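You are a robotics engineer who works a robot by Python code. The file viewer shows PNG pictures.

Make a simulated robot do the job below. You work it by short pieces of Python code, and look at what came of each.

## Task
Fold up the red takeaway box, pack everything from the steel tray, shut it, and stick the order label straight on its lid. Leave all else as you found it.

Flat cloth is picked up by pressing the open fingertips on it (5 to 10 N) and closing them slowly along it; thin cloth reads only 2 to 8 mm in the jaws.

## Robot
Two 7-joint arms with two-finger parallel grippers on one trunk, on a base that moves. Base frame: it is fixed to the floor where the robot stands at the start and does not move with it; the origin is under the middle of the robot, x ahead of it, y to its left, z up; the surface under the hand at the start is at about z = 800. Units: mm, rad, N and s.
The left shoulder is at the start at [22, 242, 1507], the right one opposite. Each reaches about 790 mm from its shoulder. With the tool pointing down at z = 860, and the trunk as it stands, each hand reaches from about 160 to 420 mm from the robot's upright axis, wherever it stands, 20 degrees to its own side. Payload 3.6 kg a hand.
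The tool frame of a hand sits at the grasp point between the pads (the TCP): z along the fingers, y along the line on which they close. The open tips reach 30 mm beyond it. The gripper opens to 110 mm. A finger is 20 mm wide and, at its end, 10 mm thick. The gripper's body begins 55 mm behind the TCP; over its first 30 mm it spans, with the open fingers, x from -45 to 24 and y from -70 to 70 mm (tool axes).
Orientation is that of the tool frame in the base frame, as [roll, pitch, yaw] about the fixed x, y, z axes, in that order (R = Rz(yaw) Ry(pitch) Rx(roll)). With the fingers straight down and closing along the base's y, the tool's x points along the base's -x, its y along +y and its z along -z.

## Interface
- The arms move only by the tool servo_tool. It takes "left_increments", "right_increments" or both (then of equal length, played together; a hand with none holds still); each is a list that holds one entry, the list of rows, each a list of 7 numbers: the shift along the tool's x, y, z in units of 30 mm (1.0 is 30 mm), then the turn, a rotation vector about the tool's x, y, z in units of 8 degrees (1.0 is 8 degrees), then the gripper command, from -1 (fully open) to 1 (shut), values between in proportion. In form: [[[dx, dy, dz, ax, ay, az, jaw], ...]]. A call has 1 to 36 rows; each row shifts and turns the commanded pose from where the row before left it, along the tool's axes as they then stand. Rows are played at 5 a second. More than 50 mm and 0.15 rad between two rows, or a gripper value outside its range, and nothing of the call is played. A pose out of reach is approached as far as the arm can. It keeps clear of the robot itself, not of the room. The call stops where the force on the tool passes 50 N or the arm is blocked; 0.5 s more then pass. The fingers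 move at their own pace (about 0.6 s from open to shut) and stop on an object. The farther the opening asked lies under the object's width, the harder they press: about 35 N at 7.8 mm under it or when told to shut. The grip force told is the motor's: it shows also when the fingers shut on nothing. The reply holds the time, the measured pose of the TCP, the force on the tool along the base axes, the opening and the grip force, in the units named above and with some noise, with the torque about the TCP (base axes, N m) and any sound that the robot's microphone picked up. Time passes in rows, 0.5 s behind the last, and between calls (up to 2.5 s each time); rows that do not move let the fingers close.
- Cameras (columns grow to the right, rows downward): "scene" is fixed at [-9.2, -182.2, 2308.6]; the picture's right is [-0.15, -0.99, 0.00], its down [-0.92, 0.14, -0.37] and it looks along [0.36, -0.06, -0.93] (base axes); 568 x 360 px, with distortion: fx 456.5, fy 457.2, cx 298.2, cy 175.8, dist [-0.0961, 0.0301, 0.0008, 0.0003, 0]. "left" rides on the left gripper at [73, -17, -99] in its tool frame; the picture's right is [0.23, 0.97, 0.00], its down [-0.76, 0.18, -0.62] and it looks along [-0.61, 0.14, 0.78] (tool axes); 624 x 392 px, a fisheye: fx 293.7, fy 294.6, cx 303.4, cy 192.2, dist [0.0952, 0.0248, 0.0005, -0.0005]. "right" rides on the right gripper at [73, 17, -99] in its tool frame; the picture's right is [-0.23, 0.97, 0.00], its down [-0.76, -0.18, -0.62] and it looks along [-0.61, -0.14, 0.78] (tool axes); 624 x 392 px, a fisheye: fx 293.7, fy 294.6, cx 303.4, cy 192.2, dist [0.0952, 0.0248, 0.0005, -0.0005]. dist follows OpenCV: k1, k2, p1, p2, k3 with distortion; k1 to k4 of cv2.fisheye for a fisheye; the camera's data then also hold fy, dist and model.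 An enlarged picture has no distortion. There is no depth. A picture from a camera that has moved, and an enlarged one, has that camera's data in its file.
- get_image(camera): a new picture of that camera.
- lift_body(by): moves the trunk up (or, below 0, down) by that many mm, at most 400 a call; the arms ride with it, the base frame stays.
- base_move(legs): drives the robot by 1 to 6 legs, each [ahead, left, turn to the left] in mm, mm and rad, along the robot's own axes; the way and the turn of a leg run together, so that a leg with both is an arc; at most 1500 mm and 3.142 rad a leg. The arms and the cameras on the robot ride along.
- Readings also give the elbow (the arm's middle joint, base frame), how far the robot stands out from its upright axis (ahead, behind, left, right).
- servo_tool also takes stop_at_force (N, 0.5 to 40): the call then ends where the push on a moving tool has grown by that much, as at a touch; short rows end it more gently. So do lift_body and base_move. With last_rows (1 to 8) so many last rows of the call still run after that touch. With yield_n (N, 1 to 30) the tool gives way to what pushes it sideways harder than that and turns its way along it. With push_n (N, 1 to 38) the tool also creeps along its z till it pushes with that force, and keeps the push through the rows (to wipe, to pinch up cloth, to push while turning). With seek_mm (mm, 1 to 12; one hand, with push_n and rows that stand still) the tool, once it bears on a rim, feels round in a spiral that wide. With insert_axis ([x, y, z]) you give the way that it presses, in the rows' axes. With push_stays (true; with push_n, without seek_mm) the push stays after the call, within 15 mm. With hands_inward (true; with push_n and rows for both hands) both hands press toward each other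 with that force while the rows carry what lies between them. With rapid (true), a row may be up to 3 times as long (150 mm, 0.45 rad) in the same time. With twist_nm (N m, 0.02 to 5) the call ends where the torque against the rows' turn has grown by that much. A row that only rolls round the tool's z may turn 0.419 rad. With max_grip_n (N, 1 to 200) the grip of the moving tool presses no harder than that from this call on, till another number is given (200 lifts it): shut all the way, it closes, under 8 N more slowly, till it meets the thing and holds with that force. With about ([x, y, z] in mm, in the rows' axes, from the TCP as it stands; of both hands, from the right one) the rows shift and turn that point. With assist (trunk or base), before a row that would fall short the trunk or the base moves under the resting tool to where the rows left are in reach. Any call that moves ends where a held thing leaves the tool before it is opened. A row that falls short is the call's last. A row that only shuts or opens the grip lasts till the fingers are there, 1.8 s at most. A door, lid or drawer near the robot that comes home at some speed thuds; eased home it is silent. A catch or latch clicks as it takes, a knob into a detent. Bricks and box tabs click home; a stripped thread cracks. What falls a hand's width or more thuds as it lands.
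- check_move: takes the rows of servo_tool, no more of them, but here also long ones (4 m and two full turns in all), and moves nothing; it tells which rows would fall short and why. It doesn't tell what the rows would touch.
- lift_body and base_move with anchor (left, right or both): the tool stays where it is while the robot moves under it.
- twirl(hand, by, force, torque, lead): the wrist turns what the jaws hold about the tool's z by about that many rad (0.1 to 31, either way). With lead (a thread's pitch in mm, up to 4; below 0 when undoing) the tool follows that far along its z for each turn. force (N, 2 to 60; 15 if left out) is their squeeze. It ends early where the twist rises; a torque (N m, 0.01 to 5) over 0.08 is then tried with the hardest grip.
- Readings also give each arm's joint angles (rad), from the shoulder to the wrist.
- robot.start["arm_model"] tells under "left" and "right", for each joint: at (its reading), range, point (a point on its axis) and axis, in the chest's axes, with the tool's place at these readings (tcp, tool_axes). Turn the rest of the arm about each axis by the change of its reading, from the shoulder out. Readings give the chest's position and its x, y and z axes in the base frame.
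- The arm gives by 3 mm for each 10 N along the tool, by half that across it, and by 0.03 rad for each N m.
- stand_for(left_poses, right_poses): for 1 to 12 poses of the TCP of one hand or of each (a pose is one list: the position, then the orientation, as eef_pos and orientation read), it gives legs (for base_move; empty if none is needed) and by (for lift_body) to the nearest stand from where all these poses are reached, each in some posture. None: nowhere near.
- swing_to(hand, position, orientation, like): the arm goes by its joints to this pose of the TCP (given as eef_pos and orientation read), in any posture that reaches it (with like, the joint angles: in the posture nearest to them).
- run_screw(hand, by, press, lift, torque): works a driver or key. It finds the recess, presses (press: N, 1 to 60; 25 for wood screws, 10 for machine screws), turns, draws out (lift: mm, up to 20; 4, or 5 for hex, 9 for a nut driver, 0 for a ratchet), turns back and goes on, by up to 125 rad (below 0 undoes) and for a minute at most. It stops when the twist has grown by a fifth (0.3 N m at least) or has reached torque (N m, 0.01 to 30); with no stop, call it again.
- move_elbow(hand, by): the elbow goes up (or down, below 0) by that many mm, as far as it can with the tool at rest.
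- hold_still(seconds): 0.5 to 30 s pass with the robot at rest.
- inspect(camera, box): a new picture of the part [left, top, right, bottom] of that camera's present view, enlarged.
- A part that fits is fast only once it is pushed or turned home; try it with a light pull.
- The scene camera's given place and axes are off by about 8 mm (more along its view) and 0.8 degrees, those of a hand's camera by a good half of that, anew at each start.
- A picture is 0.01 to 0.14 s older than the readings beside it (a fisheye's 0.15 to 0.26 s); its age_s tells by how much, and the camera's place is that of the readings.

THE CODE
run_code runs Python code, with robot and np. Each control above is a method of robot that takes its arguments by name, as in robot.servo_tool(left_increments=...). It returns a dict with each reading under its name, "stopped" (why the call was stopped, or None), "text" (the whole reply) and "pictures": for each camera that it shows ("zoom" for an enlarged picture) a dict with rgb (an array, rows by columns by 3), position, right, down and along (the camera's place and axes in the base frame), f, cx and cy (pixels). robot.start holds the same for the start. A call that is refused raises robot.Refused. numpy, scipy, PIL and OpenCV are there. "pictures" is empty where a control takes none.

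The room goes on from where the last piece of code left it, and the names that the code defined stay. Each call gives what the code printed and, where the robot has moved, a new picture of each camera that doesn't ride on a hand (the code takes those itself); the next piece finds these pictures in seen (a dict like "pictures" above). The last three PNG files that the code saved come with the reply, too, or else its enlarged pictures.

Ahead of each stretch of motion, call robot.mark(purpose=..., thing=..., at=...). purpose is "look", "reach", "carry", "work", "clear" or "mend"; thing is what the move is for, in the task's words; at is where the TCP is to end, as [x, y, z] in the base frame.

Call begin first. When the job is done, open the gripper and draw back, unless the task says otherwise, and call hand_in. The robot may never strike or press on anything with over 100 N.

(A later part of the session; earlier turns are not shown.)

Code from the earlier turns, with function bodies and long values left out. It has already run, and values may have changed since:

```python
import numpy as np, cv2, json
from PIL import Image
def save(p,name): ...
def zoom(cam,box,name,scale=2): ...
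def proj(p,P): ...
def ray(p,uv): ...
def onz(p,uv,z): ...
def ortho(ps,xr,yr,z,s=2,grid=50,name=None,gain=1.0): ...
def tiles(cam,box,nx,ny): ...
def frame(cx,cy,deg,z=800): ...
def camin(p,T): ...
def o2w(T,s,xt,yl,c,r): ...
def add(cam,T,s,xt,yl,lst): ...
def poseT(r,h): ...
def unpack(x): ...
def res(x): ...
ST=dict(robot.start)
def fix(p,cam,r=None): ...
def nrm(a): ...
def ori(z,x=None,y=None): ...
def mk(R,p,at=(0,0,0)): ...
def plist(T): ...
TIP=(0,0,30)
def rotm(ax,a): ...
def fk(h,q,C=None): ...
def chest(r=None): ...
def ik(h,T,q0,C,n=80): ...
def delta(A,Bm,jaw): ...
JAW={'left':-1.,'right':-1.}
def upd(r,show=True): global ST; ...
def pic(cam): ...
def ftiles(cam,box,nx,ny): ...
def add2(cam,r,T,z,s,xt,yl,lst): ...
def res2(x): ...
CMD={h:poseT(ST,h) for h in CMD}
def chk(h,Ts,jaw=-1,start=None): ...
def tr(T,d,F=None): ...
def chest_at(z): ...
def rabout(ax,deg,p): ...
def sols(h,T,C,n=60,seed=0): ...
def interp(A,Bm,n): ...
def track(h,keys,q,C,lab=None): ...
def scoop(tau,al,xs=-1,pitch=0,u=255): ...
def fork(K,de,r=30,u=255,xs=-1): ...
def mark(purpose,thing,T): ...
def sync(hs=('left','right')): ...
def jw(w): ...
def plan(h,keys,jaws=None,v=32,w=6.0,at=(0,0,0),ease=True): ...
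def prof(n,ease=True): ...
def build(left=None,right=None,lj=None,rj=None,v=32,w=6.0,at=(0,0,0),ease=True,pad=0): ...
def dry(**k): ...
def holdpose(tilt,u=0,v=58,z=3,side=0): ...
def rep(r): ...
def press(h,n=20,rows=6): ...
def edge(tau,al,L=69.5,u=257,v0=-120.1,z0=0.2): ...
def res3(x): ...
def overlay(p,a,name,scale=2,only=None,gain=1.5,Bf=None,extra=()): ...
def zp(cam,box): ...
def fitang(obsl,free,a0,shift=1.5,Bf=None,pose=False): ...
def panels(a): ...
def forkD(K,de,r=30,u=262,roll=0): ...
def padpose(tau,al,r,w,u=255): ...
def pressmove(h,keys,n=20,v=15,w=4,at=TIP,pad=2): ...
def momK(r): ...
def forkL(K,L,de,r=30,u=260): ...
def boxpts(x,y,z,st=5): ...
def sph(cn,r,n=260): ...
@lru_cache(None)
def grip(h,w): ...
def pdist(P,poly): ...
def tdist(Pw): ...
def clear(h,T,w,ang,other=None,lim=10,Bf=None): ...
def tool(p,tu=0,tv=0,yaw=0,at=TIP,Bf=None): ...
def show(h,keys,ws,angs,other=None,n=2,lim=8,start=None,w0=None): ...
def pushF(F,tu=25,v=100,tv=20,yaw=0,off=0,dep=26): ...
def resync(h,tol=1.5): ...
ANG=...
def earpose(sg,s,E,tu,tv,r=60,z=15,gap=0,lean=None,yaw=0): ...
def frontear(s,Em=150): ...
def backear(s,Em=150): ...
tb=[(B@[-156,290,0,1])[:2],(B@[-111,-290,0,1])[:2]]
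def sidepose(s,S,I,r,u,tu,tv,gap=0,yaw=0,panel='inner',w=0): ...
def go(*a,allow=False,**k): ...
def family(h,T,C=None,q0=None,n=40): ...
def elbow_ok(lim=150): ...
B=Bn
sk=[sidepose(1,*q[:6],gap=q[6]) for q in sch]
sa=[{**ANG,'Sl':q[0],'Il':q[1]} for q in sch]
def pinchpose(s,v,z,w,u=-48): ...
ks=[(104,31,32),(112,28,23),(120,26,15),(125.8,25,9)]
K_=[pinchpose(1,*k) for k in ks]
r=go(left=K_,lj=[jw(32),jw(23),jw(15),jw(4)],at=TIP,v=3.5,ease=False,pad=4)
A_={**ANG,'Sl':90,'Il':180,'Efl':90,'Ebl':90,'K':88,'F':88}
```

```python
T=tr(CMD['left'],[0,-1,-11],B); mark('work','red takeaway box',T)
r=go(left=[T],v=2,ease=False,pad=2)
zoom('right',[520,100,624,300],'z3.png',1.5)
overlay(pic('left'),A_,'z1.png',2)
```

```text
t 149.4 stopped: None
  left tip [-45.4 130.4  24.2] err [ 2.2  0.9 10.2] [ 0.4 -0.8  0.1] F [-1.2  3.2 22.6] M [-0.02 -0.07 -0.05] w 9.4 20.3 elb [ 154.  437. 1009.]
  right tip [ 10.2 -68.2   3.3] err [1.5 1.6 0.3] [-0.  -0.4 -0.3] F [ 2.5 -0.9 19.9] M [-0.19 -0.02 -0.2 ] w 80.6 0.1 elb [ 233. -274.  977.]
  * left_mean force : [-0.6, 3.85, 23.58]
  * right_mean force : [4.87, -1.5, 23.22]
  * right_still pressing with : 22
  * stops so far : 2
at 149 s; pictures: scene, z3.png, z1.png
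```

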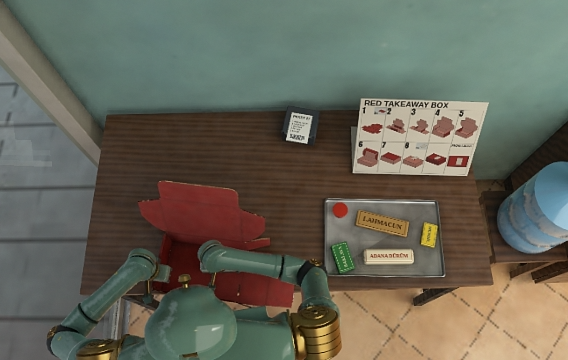

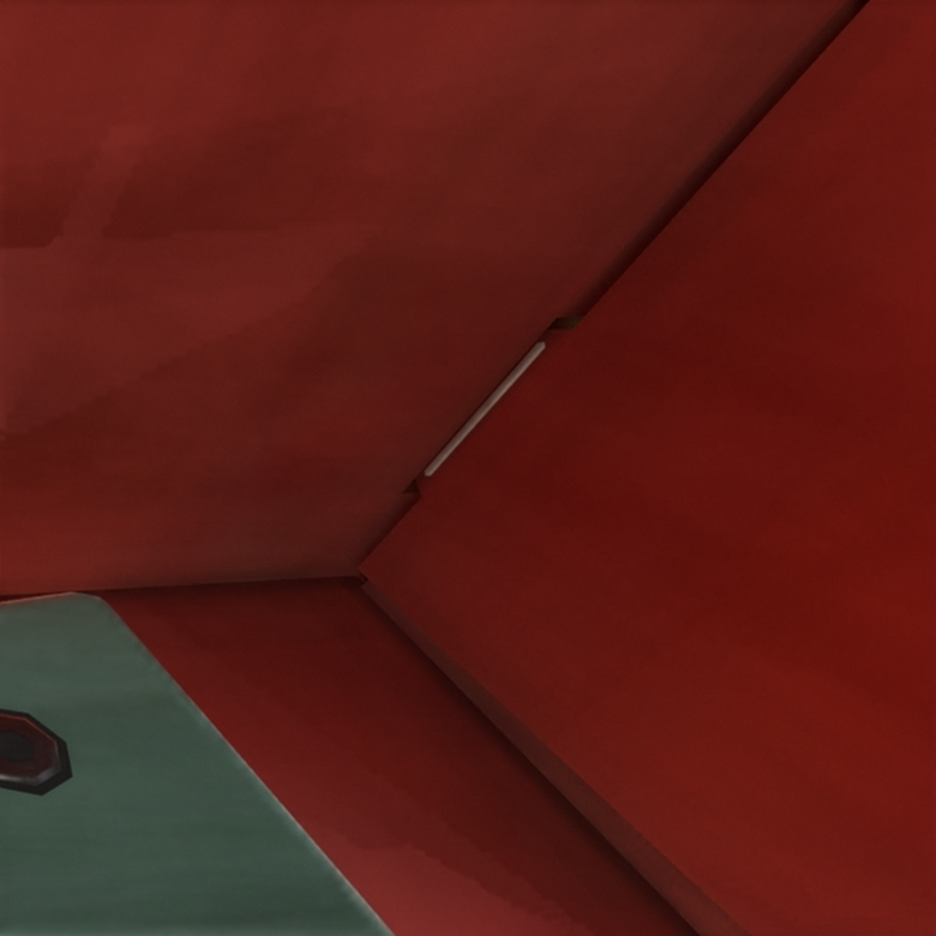

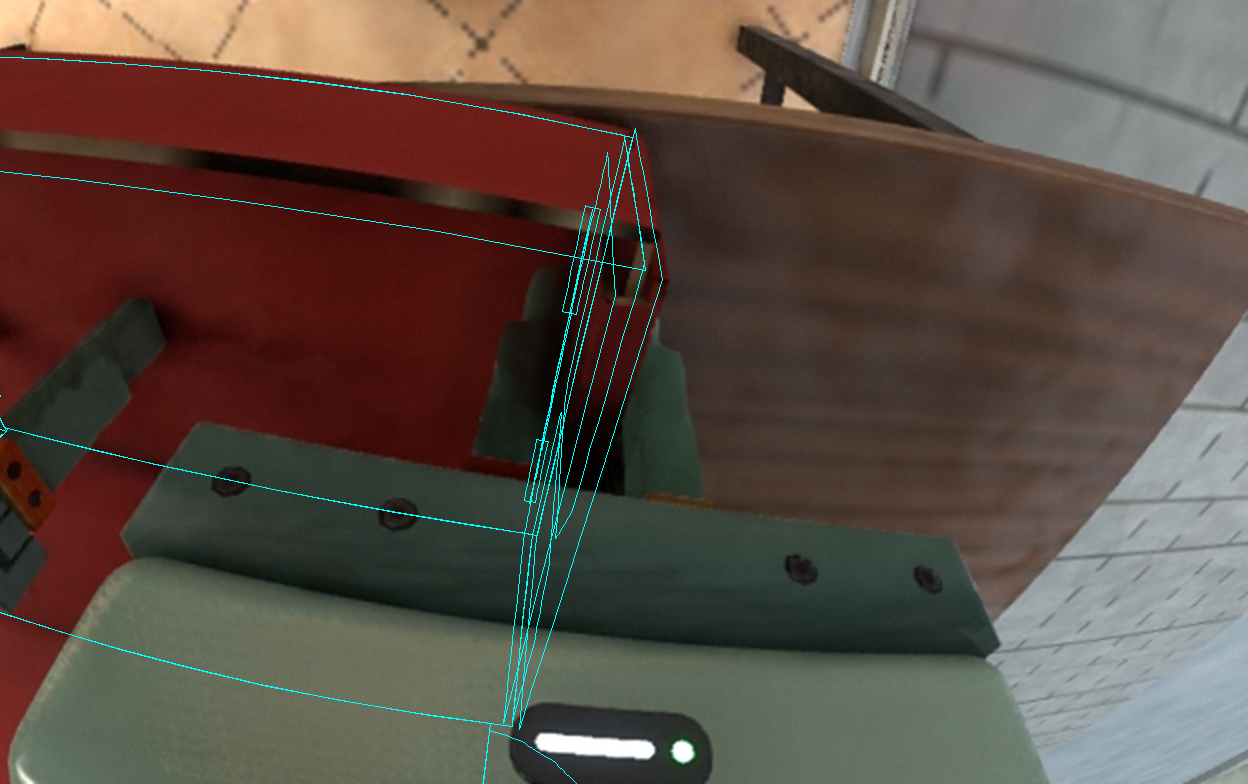

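```python
M=np.linalg.inv(B)@poseT(ST,'left'); tp=(M@[0,0,30,1])[:3]
Cb=np.linalg.inv(B)@CMD['left']; tc=(Cb@[0,0,30,1])[:3]
T=B@rabout([0,1,0],7,tc)@Cb; print((np.linalg.inv(B)@T)[:3,2])
out=build(left=[T],w=1.5,at=TIP,ease=False,pad=6); rows=out['left'][0]
for q in rows: q[6]=jw(4)
mark('work','red takeaway box',tr(T,[0,0,-6],B))
ax=T[:3,:3].T@[0,0,-1.]
r=robot.servo_tool(left_increments=[rows],push_n=30,insert_axis=[float(x) for x in ax],max_grip_n=5); upd(r,False); CMD['left']=T; rep(r); print(r['text'])
zoom('right',[520,100,624,300],'z3.png',1.5)
overlay(pic('left'),A_,'z1.png',2)
```

```text
[-0.12  0.   -0.99]
t 151.8 stopped: None
  left tip [-47.2 130.1   3.8] err [  0.1   0.8 -10.1] [-0.  -1.3 -0. ] F [-8.7  5.2 29.4] M [-0.04 -0.14  0.  ] w 9.6 4.6 elb [ 169.  420. 1006.]
  right tip [ 10.2 -68.3   3.4] err [1.4 1.6 0.4] [ 0.  -0.5 -0.3] F [ 6.6  1.1 22.8] M [-0.22 -0.01 -0.15] w 80.6 0.0 elb [ 230. -274.  978.]
  * left_mean force : [-6.21, 7.06, 27.77]
  * right_mean force : [6.16, -1.01, 22.13]
  * right_still pressing with : 22
  * stops so far : 2
time: 151.8
left_eef_pos: [329.3, 203.6, 833.7]
left_orientation: [-3.141, -0.1, 2.847]
left_ft_force: [-6.8, 7.5, 29.4]
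left_mean force: [-6.21, 7.06, 27.77]
left_wrist_torque: [-0.08, -0.12, 0.0]
left_grip_width: 9.6
left_finger_force: 4.6
left_joint angles: [0.464, 0.689, -0.852, 2.04, 1.587, -2.234, 1.47]
left_elbow: [168.6, 420.5, 1005.6]
right_eef_pos: [323.5, -1.9, 833.4]
right_orientation: [-3.141, 0.013, 2.999]
right_ft_force: [6.6, -0.9, 22.8]
right_mean force: [6.16, -1.01, 22.13]
right_still pressing with: 22
right_wrist_torque: [-0.21, 0.05, -0.15]
right_grip_width: 80.6
right_finger_force: 0.0
right_joint angles: [0.663, 0.182, -1.211, 1.806, 1.412, -2.274, 2.258]
right_elbow: [230.4, -274.5, 978.3]
left joints allow a turn about the tool's z of: [4.363, -1.396]
trunk travel left (down, up): [-351.0, 412.0]
robot x, y, heading: [2.9, 2.9, -0.002]
stands out: [402.0, 270.0, 499.0, 332.0]
chest position: [35.1, -0.1, 1237.8]
chest axes: [[0.9947, -0.0057, -0.1029], [0.0057, 1.0, 0.0], [0.1029, -0.0006, 0.9947]]
stops so far: 2
at 152 s; pictures: scene, z3.png, z1.png
```

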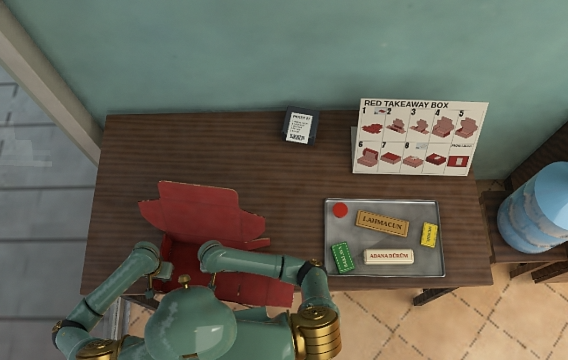

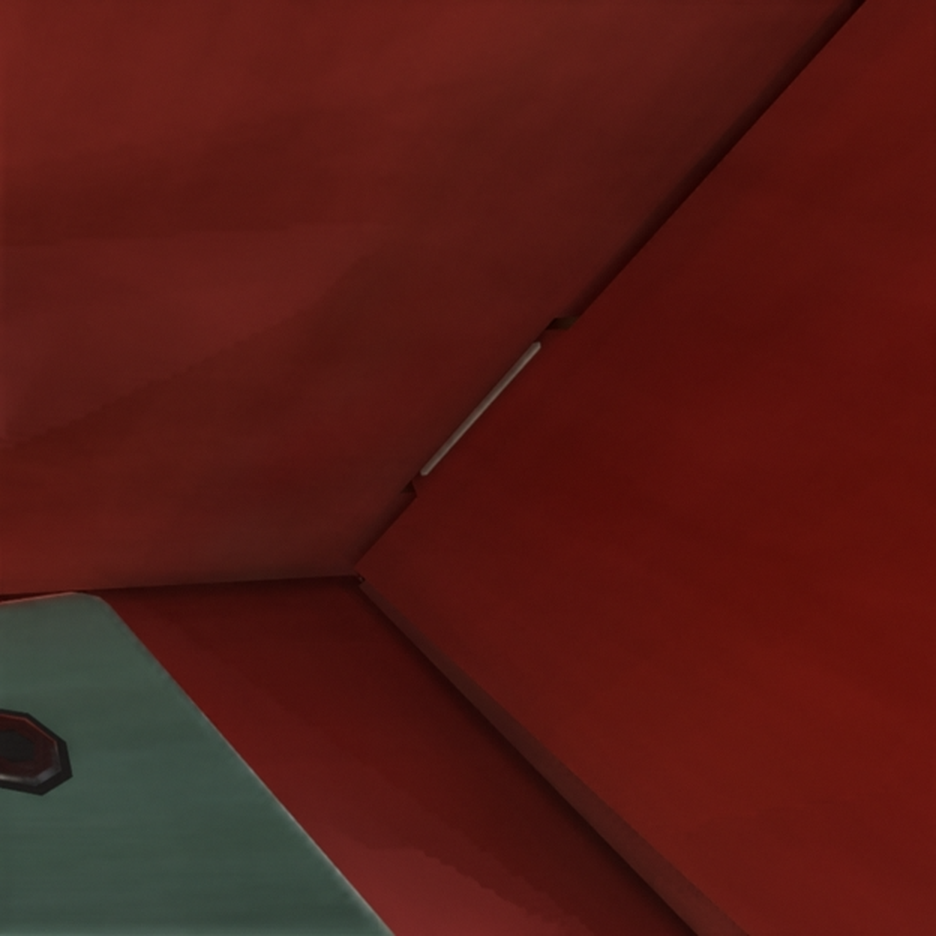

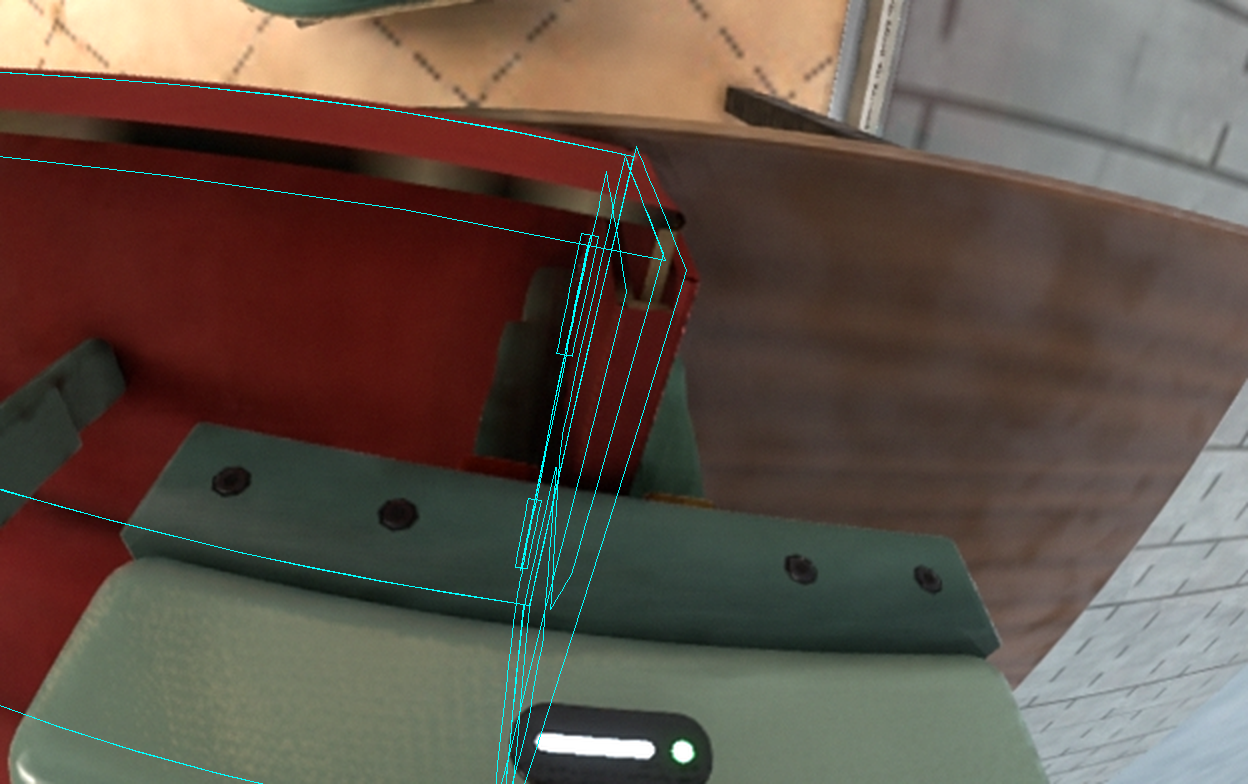

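```python
import inspect as _i
ps={c:pic(c) for c in('scene','left','right')}
for c in ps:
    im=Image.fromarray(ps[c]['rgb']); im.resize((im.width*2,im.height*2),Image.LANCZOS).save(c+'.png')
```

```text
at 152 s; pictures: scene.png, left.png, right.png
```

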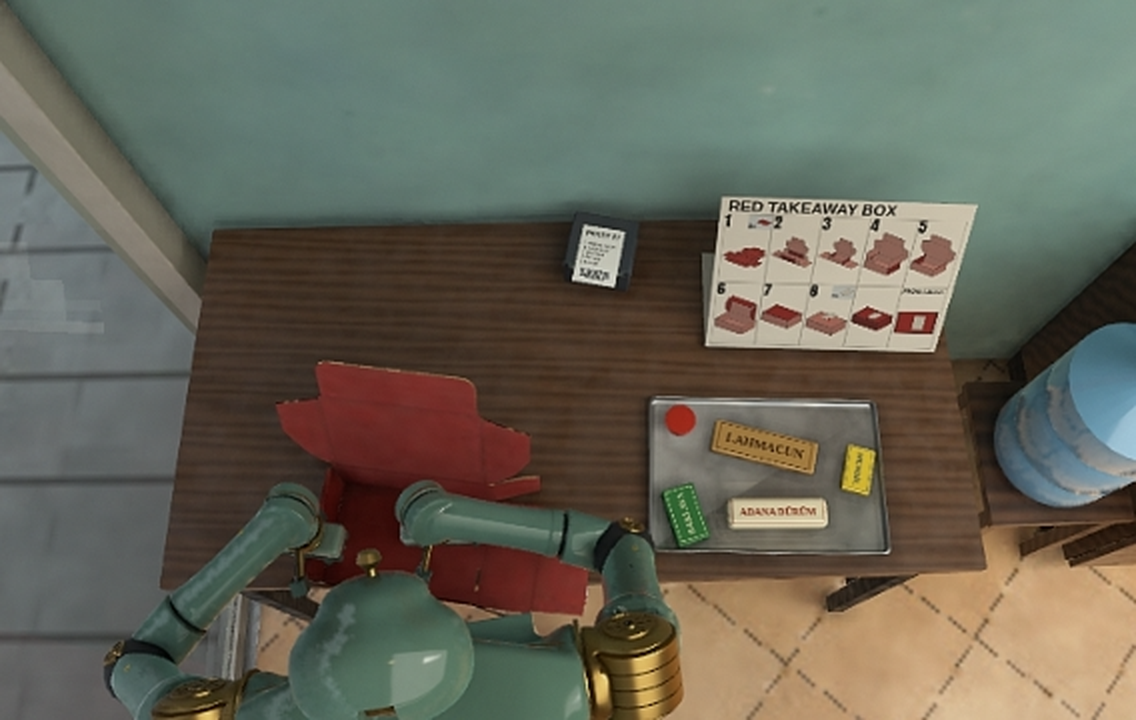

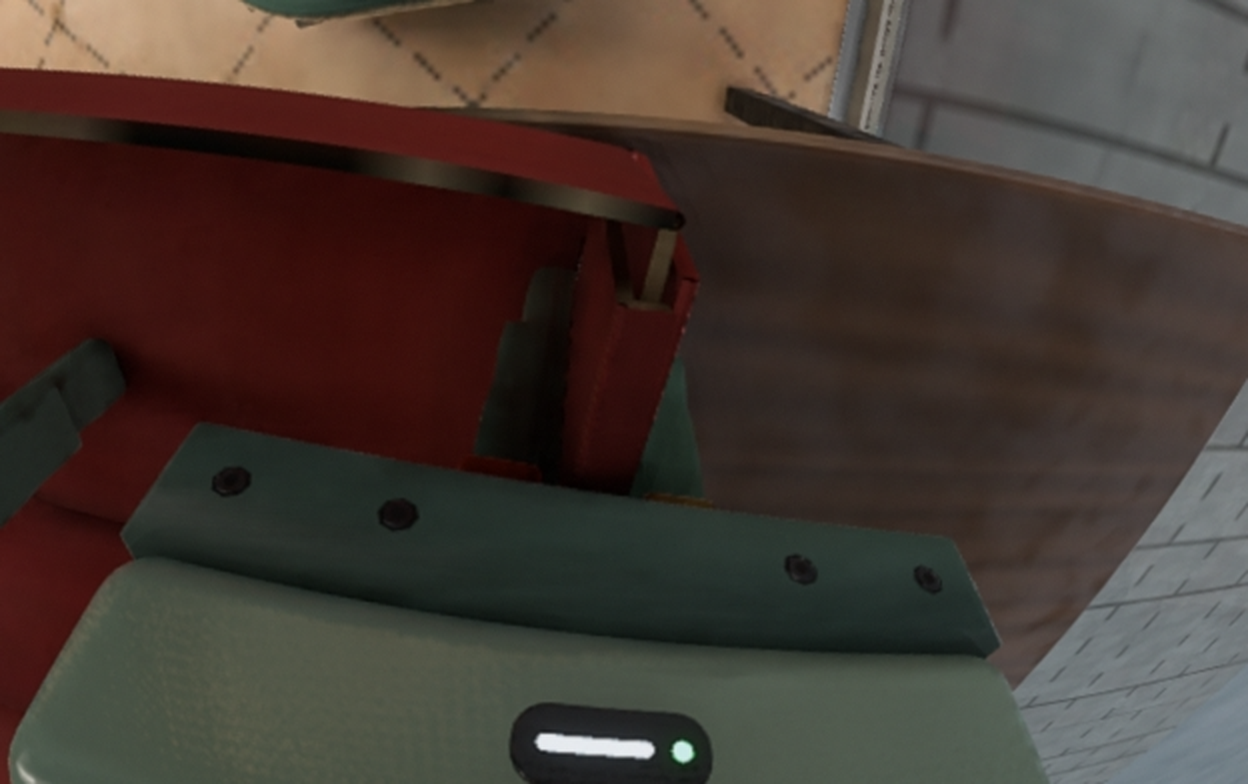

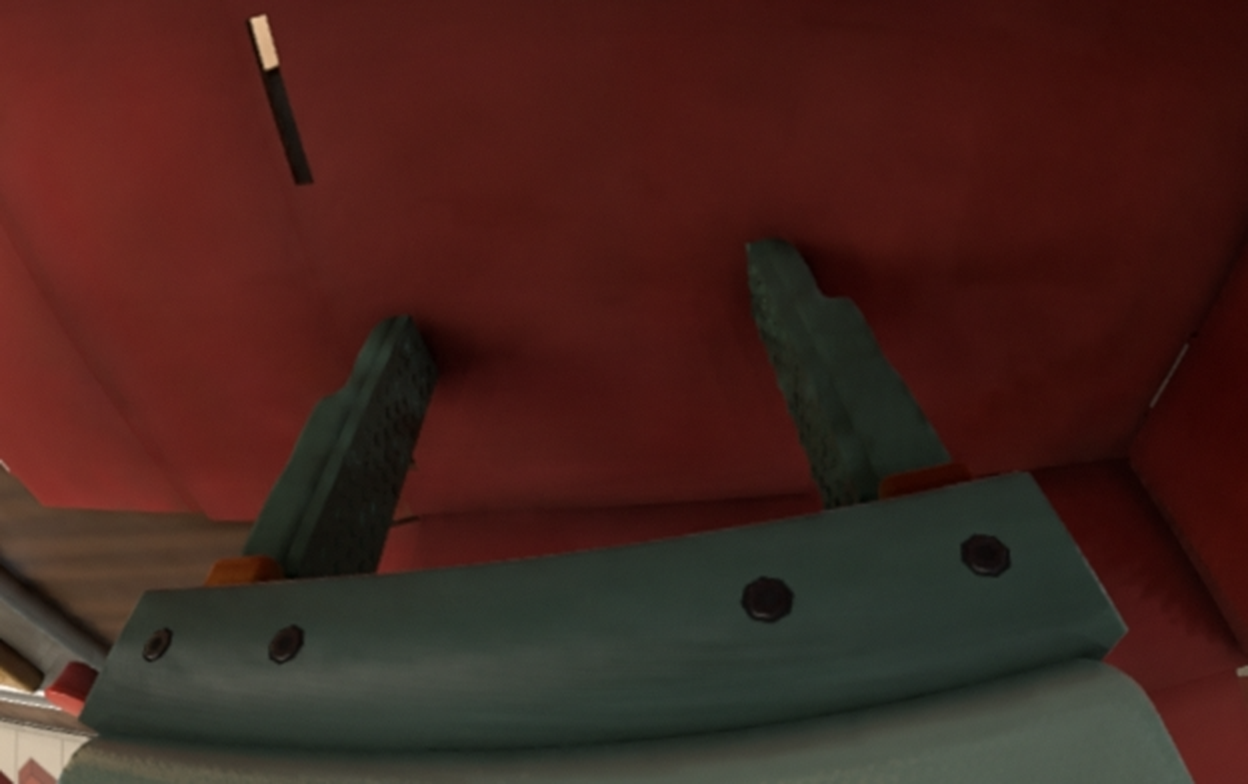

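```python
z1=zoom('right',[560,155,620,220],'z1.png',2)
z2=zoom('left',[250,60,380,260],'z2.png',2)
z3=zoom('right',[480,60,624,360],'z3.png',2)
print(z1['rgb'].shape,z2['rgb'].shape,z3['rgb'].shape)
```

```text
(624, 624, 3) (624, 624, 3) (624, 624, 3)
at 152 s; pictures: z1.png, z2.png, z3.png
```

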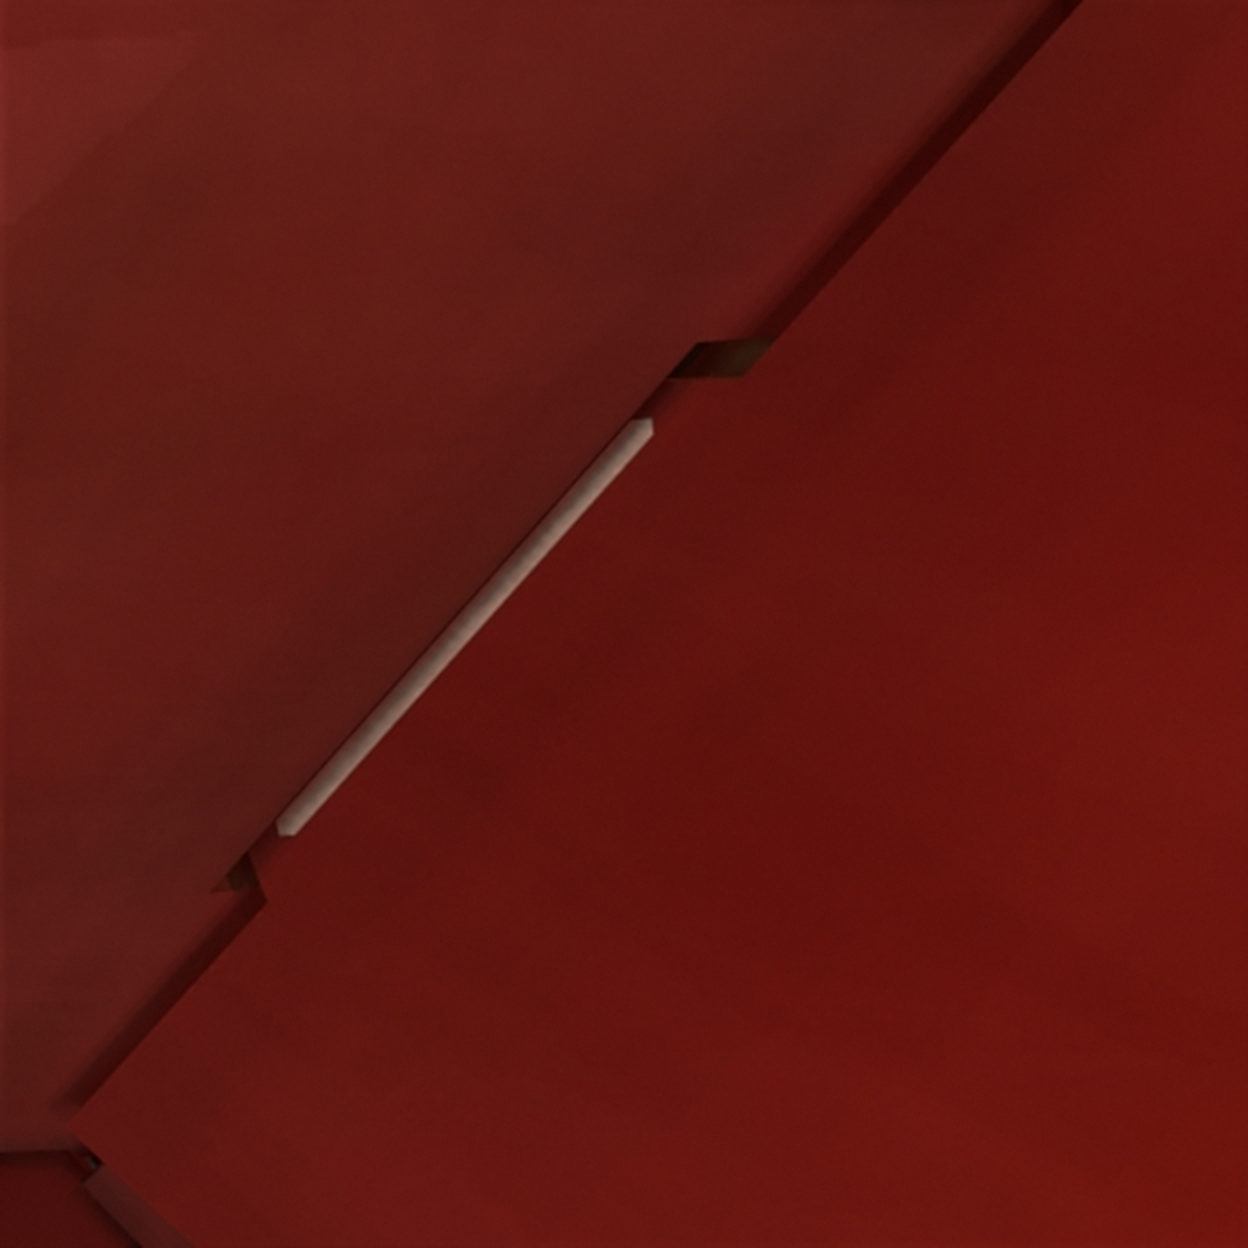

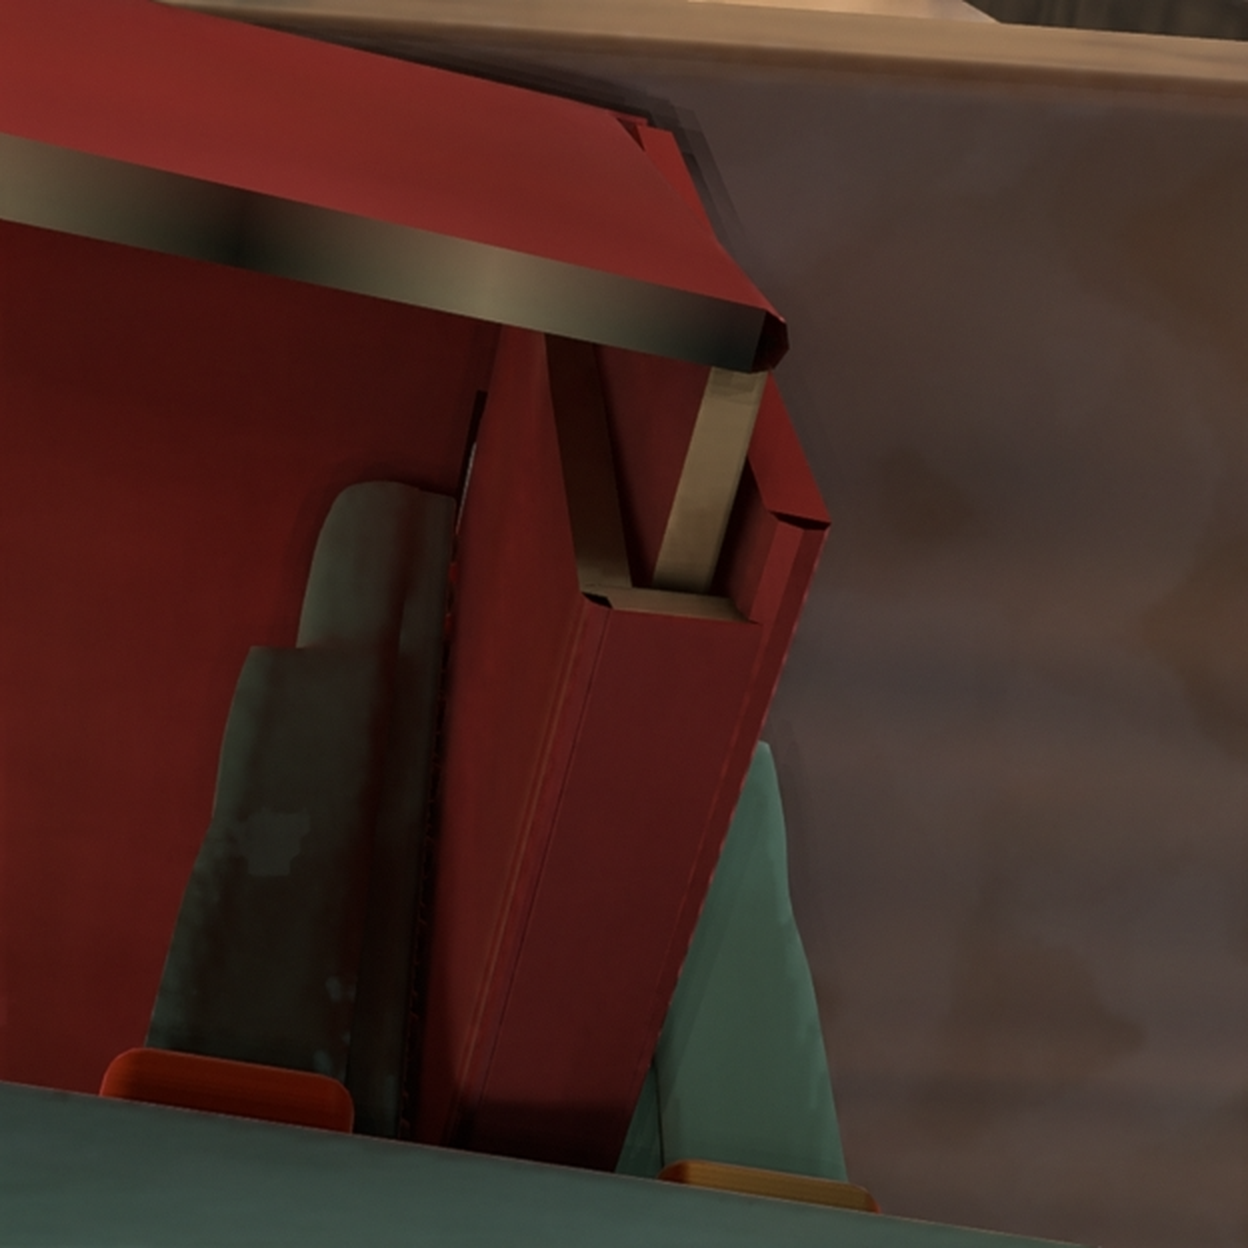

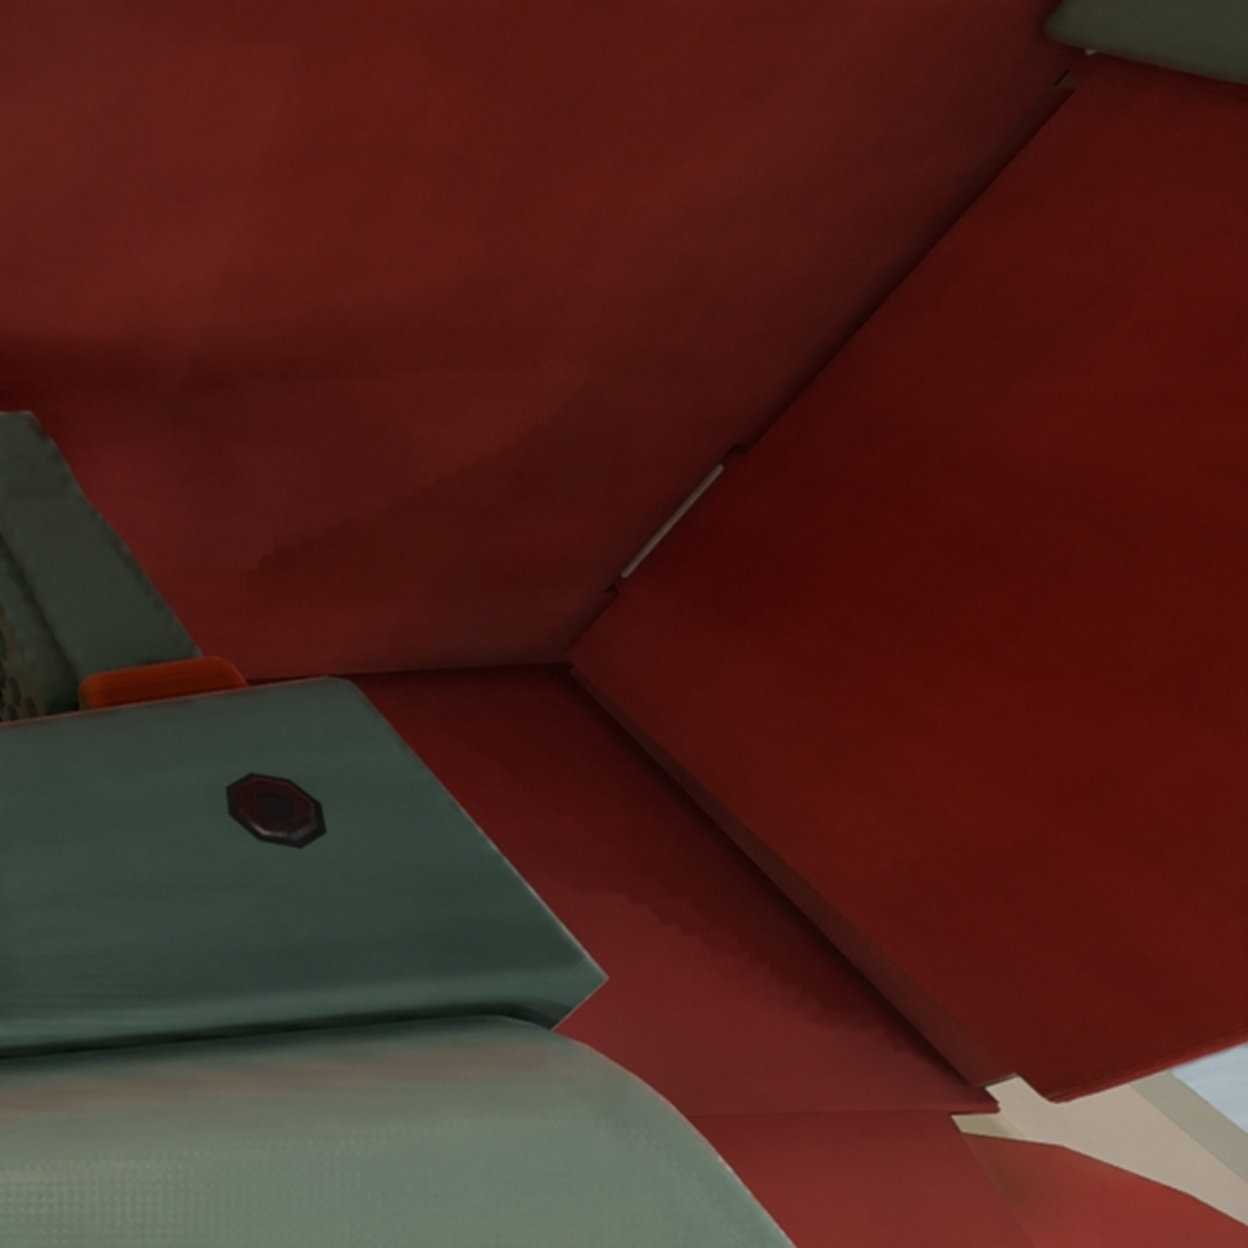

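```python
rep(ST)
Bi=np.linalg.inv(B)
M=poseT(ST,'left'); Fz=(Bi[:3,:3]@ST['left_ft_force'])[2]; print(Fz)
C=M.copy(); C[2,3]-=0.29*abs(Fz); CMD['left']=C
K1=tool([-50,130,14],-11,0); K2=tool([-52,130,27],-22,0)
dry(left=[K1,K2],v=8,w=3,at=TIP)
A={**ANG,'K':83,'Sl':90,'Il':180}
print(clear('left',K2,9,A,other=(poseT(ST,'right'),80)))
```

```text
t 151.8 stopped: None
  left tip [-47.2 130.1   3.8] err [  0.1   0.8 -10.1] [-0.  -1.3 -0. ] F [-8.7  5.2 29.4] M [-0.04 -0.14  0.  ] w 9.6 4.6 elb [ 169.  420. 1006.]
  right tip [ 10.2 -68.3   3.4] err [1.4 1.6 0.4] [ 0.  -0.5 -0.3] F [ 6.6  1.1 22.8] M [-0.22 -0.01 -0.15] w 80.6 0.0 elb [ 230. -274.  978.]
  * arm_model : {'left': {'at': [0.35291, -0.12025, -0.47281, 1.22522, 0.68347, -1.93627, 1.11352], 'range': [[-1.15192, 2.96706], [-0.40143, 2.56563], [-2.56563, 2.56563], [0.03491, 2.51327], [-2.86234, 2.86234], [-2.86234, 2.86234], [-3.00197, 3.00197]], 'point': [[19.5, 173.8, 0.2], [19.5, 241.8, 0.2], [51.7, 230.6, -87.0], [150.5, 191.2, -279.9], [233.3, 149.4, -307.0], [406.6, 58.2, -302.6], [406.9, 58.2, -357.6]], 'axis': [[0.0, -1.0, 0.0001], [0.9383, 0.0, 0.3458], [-0.3433, 0.12, 0.9315], [-0.4642, -0.8839, -0.0572], [-0.8845, 0.466, -0.0224], [-0.7795, -0.3824, 0.4961], [-0.0053, 0.0, 1.0]], 'slides': [False, False, False, False, False, False, False], 'tcp': [407.6, 58.2, -492.6], 'tool_axes': [[-1.0, -0.0002, -0.0053], [-0.0002, 1.0, 0.0], [0.0053, 0.0, -1.0]]}, 'right': {'at': [0.10943, -0.08884, 0.32271, 1.7195, 2.21796, 2.2438, 1.99718], 'range': [[-1.15192, 2.96706], [-0.40143, 2.56563], [-2.56563, 2.56563], [0.03491, 2.51327], [-2.86234, 2.86234], [-2.86234, 2.86234], [-3.00197, 3.00197]], 'point': [[19.5, -173.6, 0.3], [19.5, -241.6, 0.3], [29.8, -233.3, -92.4], [81.2, -223.1, -306.4], [173.1, -252.0, -314.2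], [353.1, -315.7, -270.7], [353.4, -315.7, -325.7]], 'axis': [[0.0, -1.0, 0.0001], [-0.994, 0.0, -0.1096], [0.1091, 0.0886, -0.9901], [-0.306, -0.9447, -0.1183], [0.9191, -0.3255, 0.2219], [0.7909, 0.3586, -0.4959], [0.0052, 0.0004, -1.0]], 'slides': [False, False, False, False, False, False, False], 'tcp': [354.1, -315.6, -460.7], 'tool_axes': [[-1.0, -0.0002, -0.0052], [-0.0002, 1.0, 0.0004], [0.0052, 0.0004, -1.0]]}}
  * left hand out of reach, approached as far as the arm can : row 1
  * left_mean force : [-6.21, 7.06, 27.77]
  * right_mean force : [6.16, -1.01, 22.13]
  * left_still pressing with : 22
  * right_still pressing with : 22
  * the left forearm leant on something, up to 39 N : 
  * stops so far : 2
  * the left forearm leant on something, up to 34 N : 
29.400000000000006
rows 8 every row is in reach
tip-earfl:-1 tip-sidel:-0 tip-innerl:0 shank-earfl:-1 shank-sidel:-0 shank-innerl:0 body-earbl:10 body-sidel:4 body-innerl:4
at 152 s; pictures: scene
```

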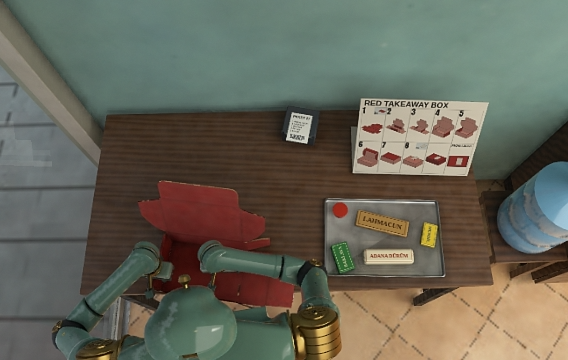

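```python
mark('work','left inner wall of the red box',tool([-52,130,20],-22,0))
r=go(left=[K1,K2],v=8,w=3,at=TIP)
resync('left'); elbow_ok()
r=press('left',22,8)
print(r['text'][-600:])
z1=zoom('right',[560,155,620,220],'z1.png',1)
```

```text
t 153.7 stopped: None
  left tip [-51.1 131.7  24.9] err [ 1.3  1.5 -2.3] [ 0.3  1.  -0.1] F [-1.7  2.5  0. ] M [-0.04 -0.04 -0.01] w 9.1 4.0 elb [ 233.  412. 1036.]
  right tip [ 10.2 -68.    3.4] err [1.6 1.9 0.4] [ 0.  -0.1 -0.3] F [ 2.9 -2.  22.1] M [-0.16  0.02 -0.14] w 80.5 0.1 elb [ 231. -275.  975.]
  * right_still pressing with : 22
  * stops so far : 2
   elbow [ 233.  412. 1036.] dist 349 [ 0.76  0.66 -1.09  1.85  2.09 -2.45  1.7 ]
t 155.5 stopped: None
  left tip [-47.2 131.1  17.8] err [0. 0. 0.] [0. 0. 0.] F [-4.3  5.6 20.2] M [ 0.05 -1.02 -0.08] w 9.8 5.4 elb [ 222.  411. 1029.]
  right tip [ 10.3 -68.    3.4] err [1.5 1.8 0.4] [-0.  -0.4 -0.1] F [ 4.5 -0.8 21.3] M [-0.19  0.03 -0.15] w 80.5 0.0 elb [ 230. -269.  978.]
  * left_mean force : [-1.85, 5.75, 14.73]
  * left_still pressing with : 22
  * right_mean force : [3.27, -1.92, 20.9]
  * right_still pressing with : 22
  * heard : click, click
  * stops so far : 2
[3.27, -1.92, 20.9]
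right_still pressing with: 22
right_wrist_torque: [-0.17, 0.08, -0.15]
right_grip_width: 80.5
right_finger_force: 0.0
right_joint angles: [0.663, 0.182, -1.21, 1.805, 1.415, -2.274, 2.258]
right_elbow: [230.3, -269.1, 978.4]
left joints allow a turn about the tool's z of: [4.887, -1.571]
trunk travel left (down, up): [-352.0, 411.0]
robot x, y, heading: [2.9, 2.9, -0.002]
stands out: [459.0, 270.0, 485.0, 332.0]
chest position: [37.3, -0.3, 1237.9]
chest axes: [[0.9946, -0.0057, -0.1033], [0.0057, 1.0, -0.0001], [0.1033, -0.0005, 0.9947]]
heard: click, click
stops so far: 2
at 156 s; pictures: scene, z1.png
```

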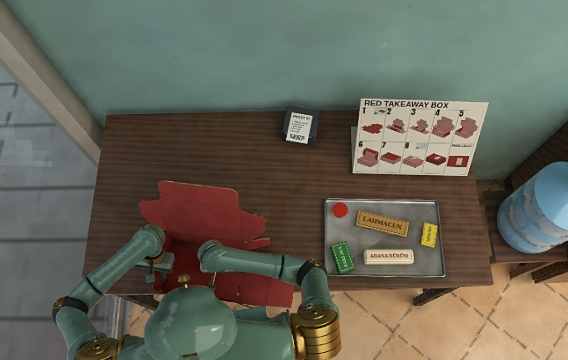

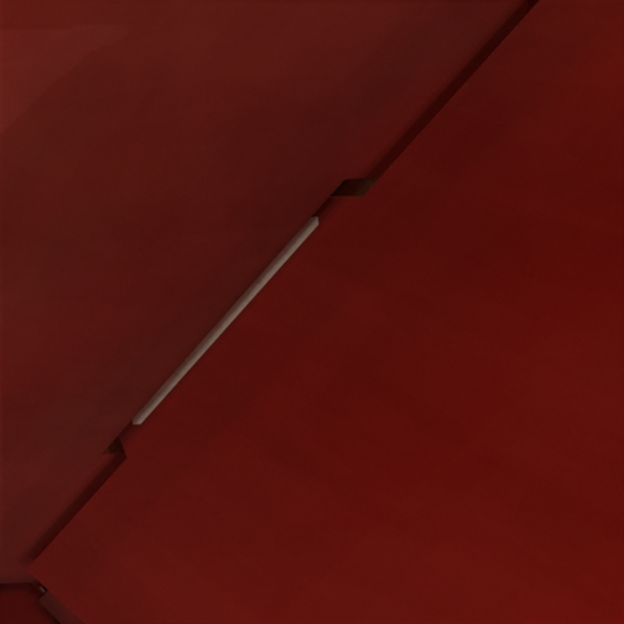

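```python
for k in list(ST):
    if 'leant' in k or 'out of reach' in k or k in('heard','arm_model'):
        if k=='arm_model': AM_=ST[k]; continue
        del ST[k]
ANG.update({'K':85,'F':85,'Sl':90,'Il':180,'Ebl':90,'Efl':90})
s=-1
W0=tool([10,-85,18],0,-4); W1=tool([10,-170,26],0,-24); W2=tool([45,-236,26],0,-42); W3=tool([128,-236,23],0,-42)
kb,Eb=backear(s,153); kf,Ef=frontear(s,150)
for T in kb+kf: print((Bi@T@[0,0,30,1])[:3].round(1))
print(chk('right',[W0,W1,W2,W3]+kb))
print(chk('right',[W0,W1,W2,tool([-60,-236,26],0,-25),tool([-125,-232,23],10,-16)]+kf))
print(np.round(tb,1))
```

```text
[ 136.2 -173.9   16. ]
[  93.9 -189.7   16. ]
[  69.9 -188.3   16. ]
[  44.9 -173.9   16. ]
[  29.6 -147.8   16. ]
[  27.5 -124.8   16. ]
[  33.5 -103.5   16. ]
[ 47.4 -85.9  16. ]
[-114.7 -185.9   16. ]
[ -87.6 -192.1   16. ]
[ -63.3 -188.5   16. ]
[ -40.8 -173.5   16. ]
[ -26.8 -148.3   16. ]
[ -25.5 -124.3   16. ]
[ -32.  -102.2   16. ]
[-43.9 -86.4  16. ]
every row is in reach
right hand would fall short: row 5, 6, 7, 8 (row 5: joint 4 at its end (1 is at the shoulder); short by 52.0 mm and 0.175 rad; another posture of the arm reaches the last pose; with assist the robot looks for a place from which the rows are in reach)
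[[ 301.5  369.8]
 [ 218.7 -206. ]]
at 156 s; pictures: scene
```

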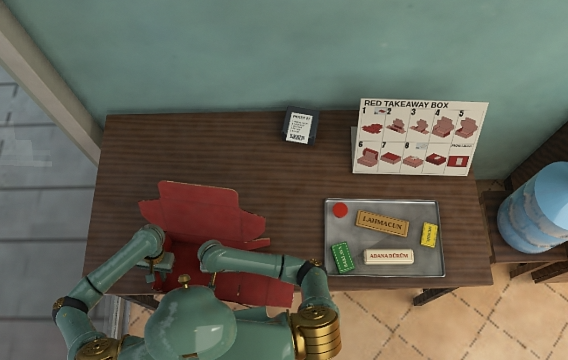

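```python
SS=[(0,0,40,-75,51,51,6),(6,5,40,-74,50,51,0),(16,12,41,-74,44,53,0),(30,14,42,-74,32,52,0),(57,10,44,-70,10,44,0),(72,18,46,-62,0,32,0),(88,28,50,-54,-2,20,0),(90,46,54,-50,0,11,0),(90,65,58,-48,0,4,0),(90,83,63,-48,0,0,0)]
ks=[sidepose(s,*q) for q in SS]
for T in ks: print((Bi@T@[0,0,30,1])[:3].round(1),(T@[0,0,30,1])[:3].round())
def sh(Ts,dx,dy=0,a=0):
    F=np.linalg.inv(frame(dx,dy,a,0)); return [F@T for T in Ts]
Wf=[tool([-60,-236,26],0,-25),tool([-125,-232,23],10,-16)]
for dx,dy in[(-80,0),(-120,0),(-160,0)]:
    print(dx,dy)
    print(' L',chk('left',sh([CMD['left']],dx,dy))[:200])
    print(' back',chk('right',sh([W0,W1,W2,W3]+kb,dx,dy))[:200])
    print(' front',chk('right',sh([W0,W1,W2]+Wf+kf,dx,dy))[:200])
    print(' side',chk('right',sh([W0,W1,W2]+Wf+ks,dx,dy))[:200])
```

```text
[ -75.  -263.5  -29. ] [ 186. -164.  771.]
[ -74.  -266.6   -4. ] [ 186. -167.  796.]
[ -74.  -267.6   24.1] [ 186. -168.  824.]
[ -74.  -252.5   64.5] [ 190. -154.  865.]
[ -70.  -209.5  113.4] [ 206. -114.  913.]
[ -62.  -170.2  133.4] [225. -79. 933.]
[ -54.  -120.8  140.2] [247. -34. 940.]
[-50.  -96.9 133.6] [258. -12. 934.]
[-48.  -79.7 119.8] [265.   4. 920.]
[-48.  -67.2 100.5] [269.  16. 901.]
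-80 0
 L every row is in reach
 back every row is in reach
 front every row is in reach
 side right hand would fall short: row 10, 11 (row 10: joint 4 at its end (1 is at the shoulder); short by 23.0 mm and 0.087 rad; another posture of the arm reaches the last pose; with assist the robot look
-120 0
 L every row is in reach
 back every row is in reach
 front every row is in reach
 side every row is in reach
-160 0
 L every row is in reach
 back every row is in reach
 front every row is in reach
 side every row is in reach
at 156 s; pictures: scene
```

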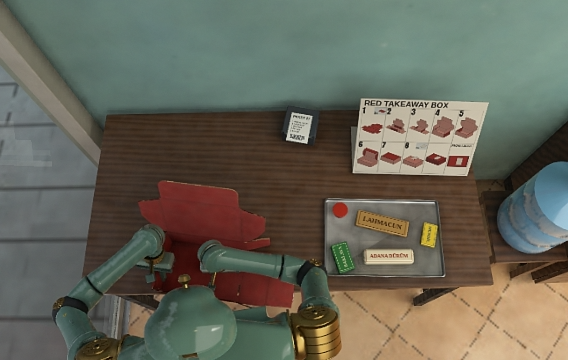

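```python
mark('work','hold the red box by its left wall',poseT(ST,'left'))
JAW['left']=1.0
ax=CMD['left'][:3,:3].T@[0,0,-1.]
r=robot.servo_tool(left_increments=[[[0,0,0,0,0,0,1.0]]*4],push_n=15,push_stays=True,insert_axis=[float(a) for a in ax],max_grip_n=30); upd(r,False); sync(['left']); rep(r)
mark('reach','right back ear of the red box',W3)
C=poseT(ST,'right'); C[2,3]-=6.4; CMD['right']=C
Wa=tool([10,-72,14],0,0)
r=go(right=[Wa,W0,W1,W2],rj=[jw(78),jw(60),jw(10),1],v=24,w=5,at=TIP)
resync('right')
pr=pic('right'); psn=pic('scene')
A=dict(ANG); overlay(pr,A,'o1.png',2); 
zs=zp('scene',[120,170,320,330]); overlay(zs,A,'o2.png',2)
```

```text
t 156.7 stopped: None
  left tip [-47.2 131.3  17.7] err [0. 0. 0.] [0. 0. 0.] F [-4.1  5.1 16.4] M [ 0.17 -0.9   0.04] w 8.8 35.0 elb [ 222.  411. 1029.]
  right tip [ 10.2 -68.    3.4] err [1.5 1.8 0.4] [-0.  -0.2 -0.1] F [ 3.5 -1.  20.7] M [-0.21  0.02 -0.16] w 80.5 0.2 elb [ 230. -269.  978.]
  * left_mean force : [-2.04, 5.56, 14.95]
  * left_still pressing with : 15
  * right_mean force : [2.97, -1.65, 20.62]
  * right_still pressing with : 22
  * stops so far : 2
t 159.5 stopped: None
  left tip [-46.9 128.5  16.2] err [ 0.4 -2.6 -1.6] [-0.2  0.1  0.5] F [-1.4  1.1 13.8] M [ 0.05 -1.67  0.17] w 8.8 34.9 elb [ 222.  411. 1029.]
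  right tip [  44.  -236.6   23.6] err [-0.8 -0.5 -2.4] [-0.   0.2  0.3] F [ 0.1 -0.2 -0.2] M [-0.03 -0.01  0.01] w 0.1 27.1 elb [  71. -509. 1075.]
  * left_still pressing with : 15
  * stops so far : 2
at 159 s; pictures: scene, o1.png, o2.png
```

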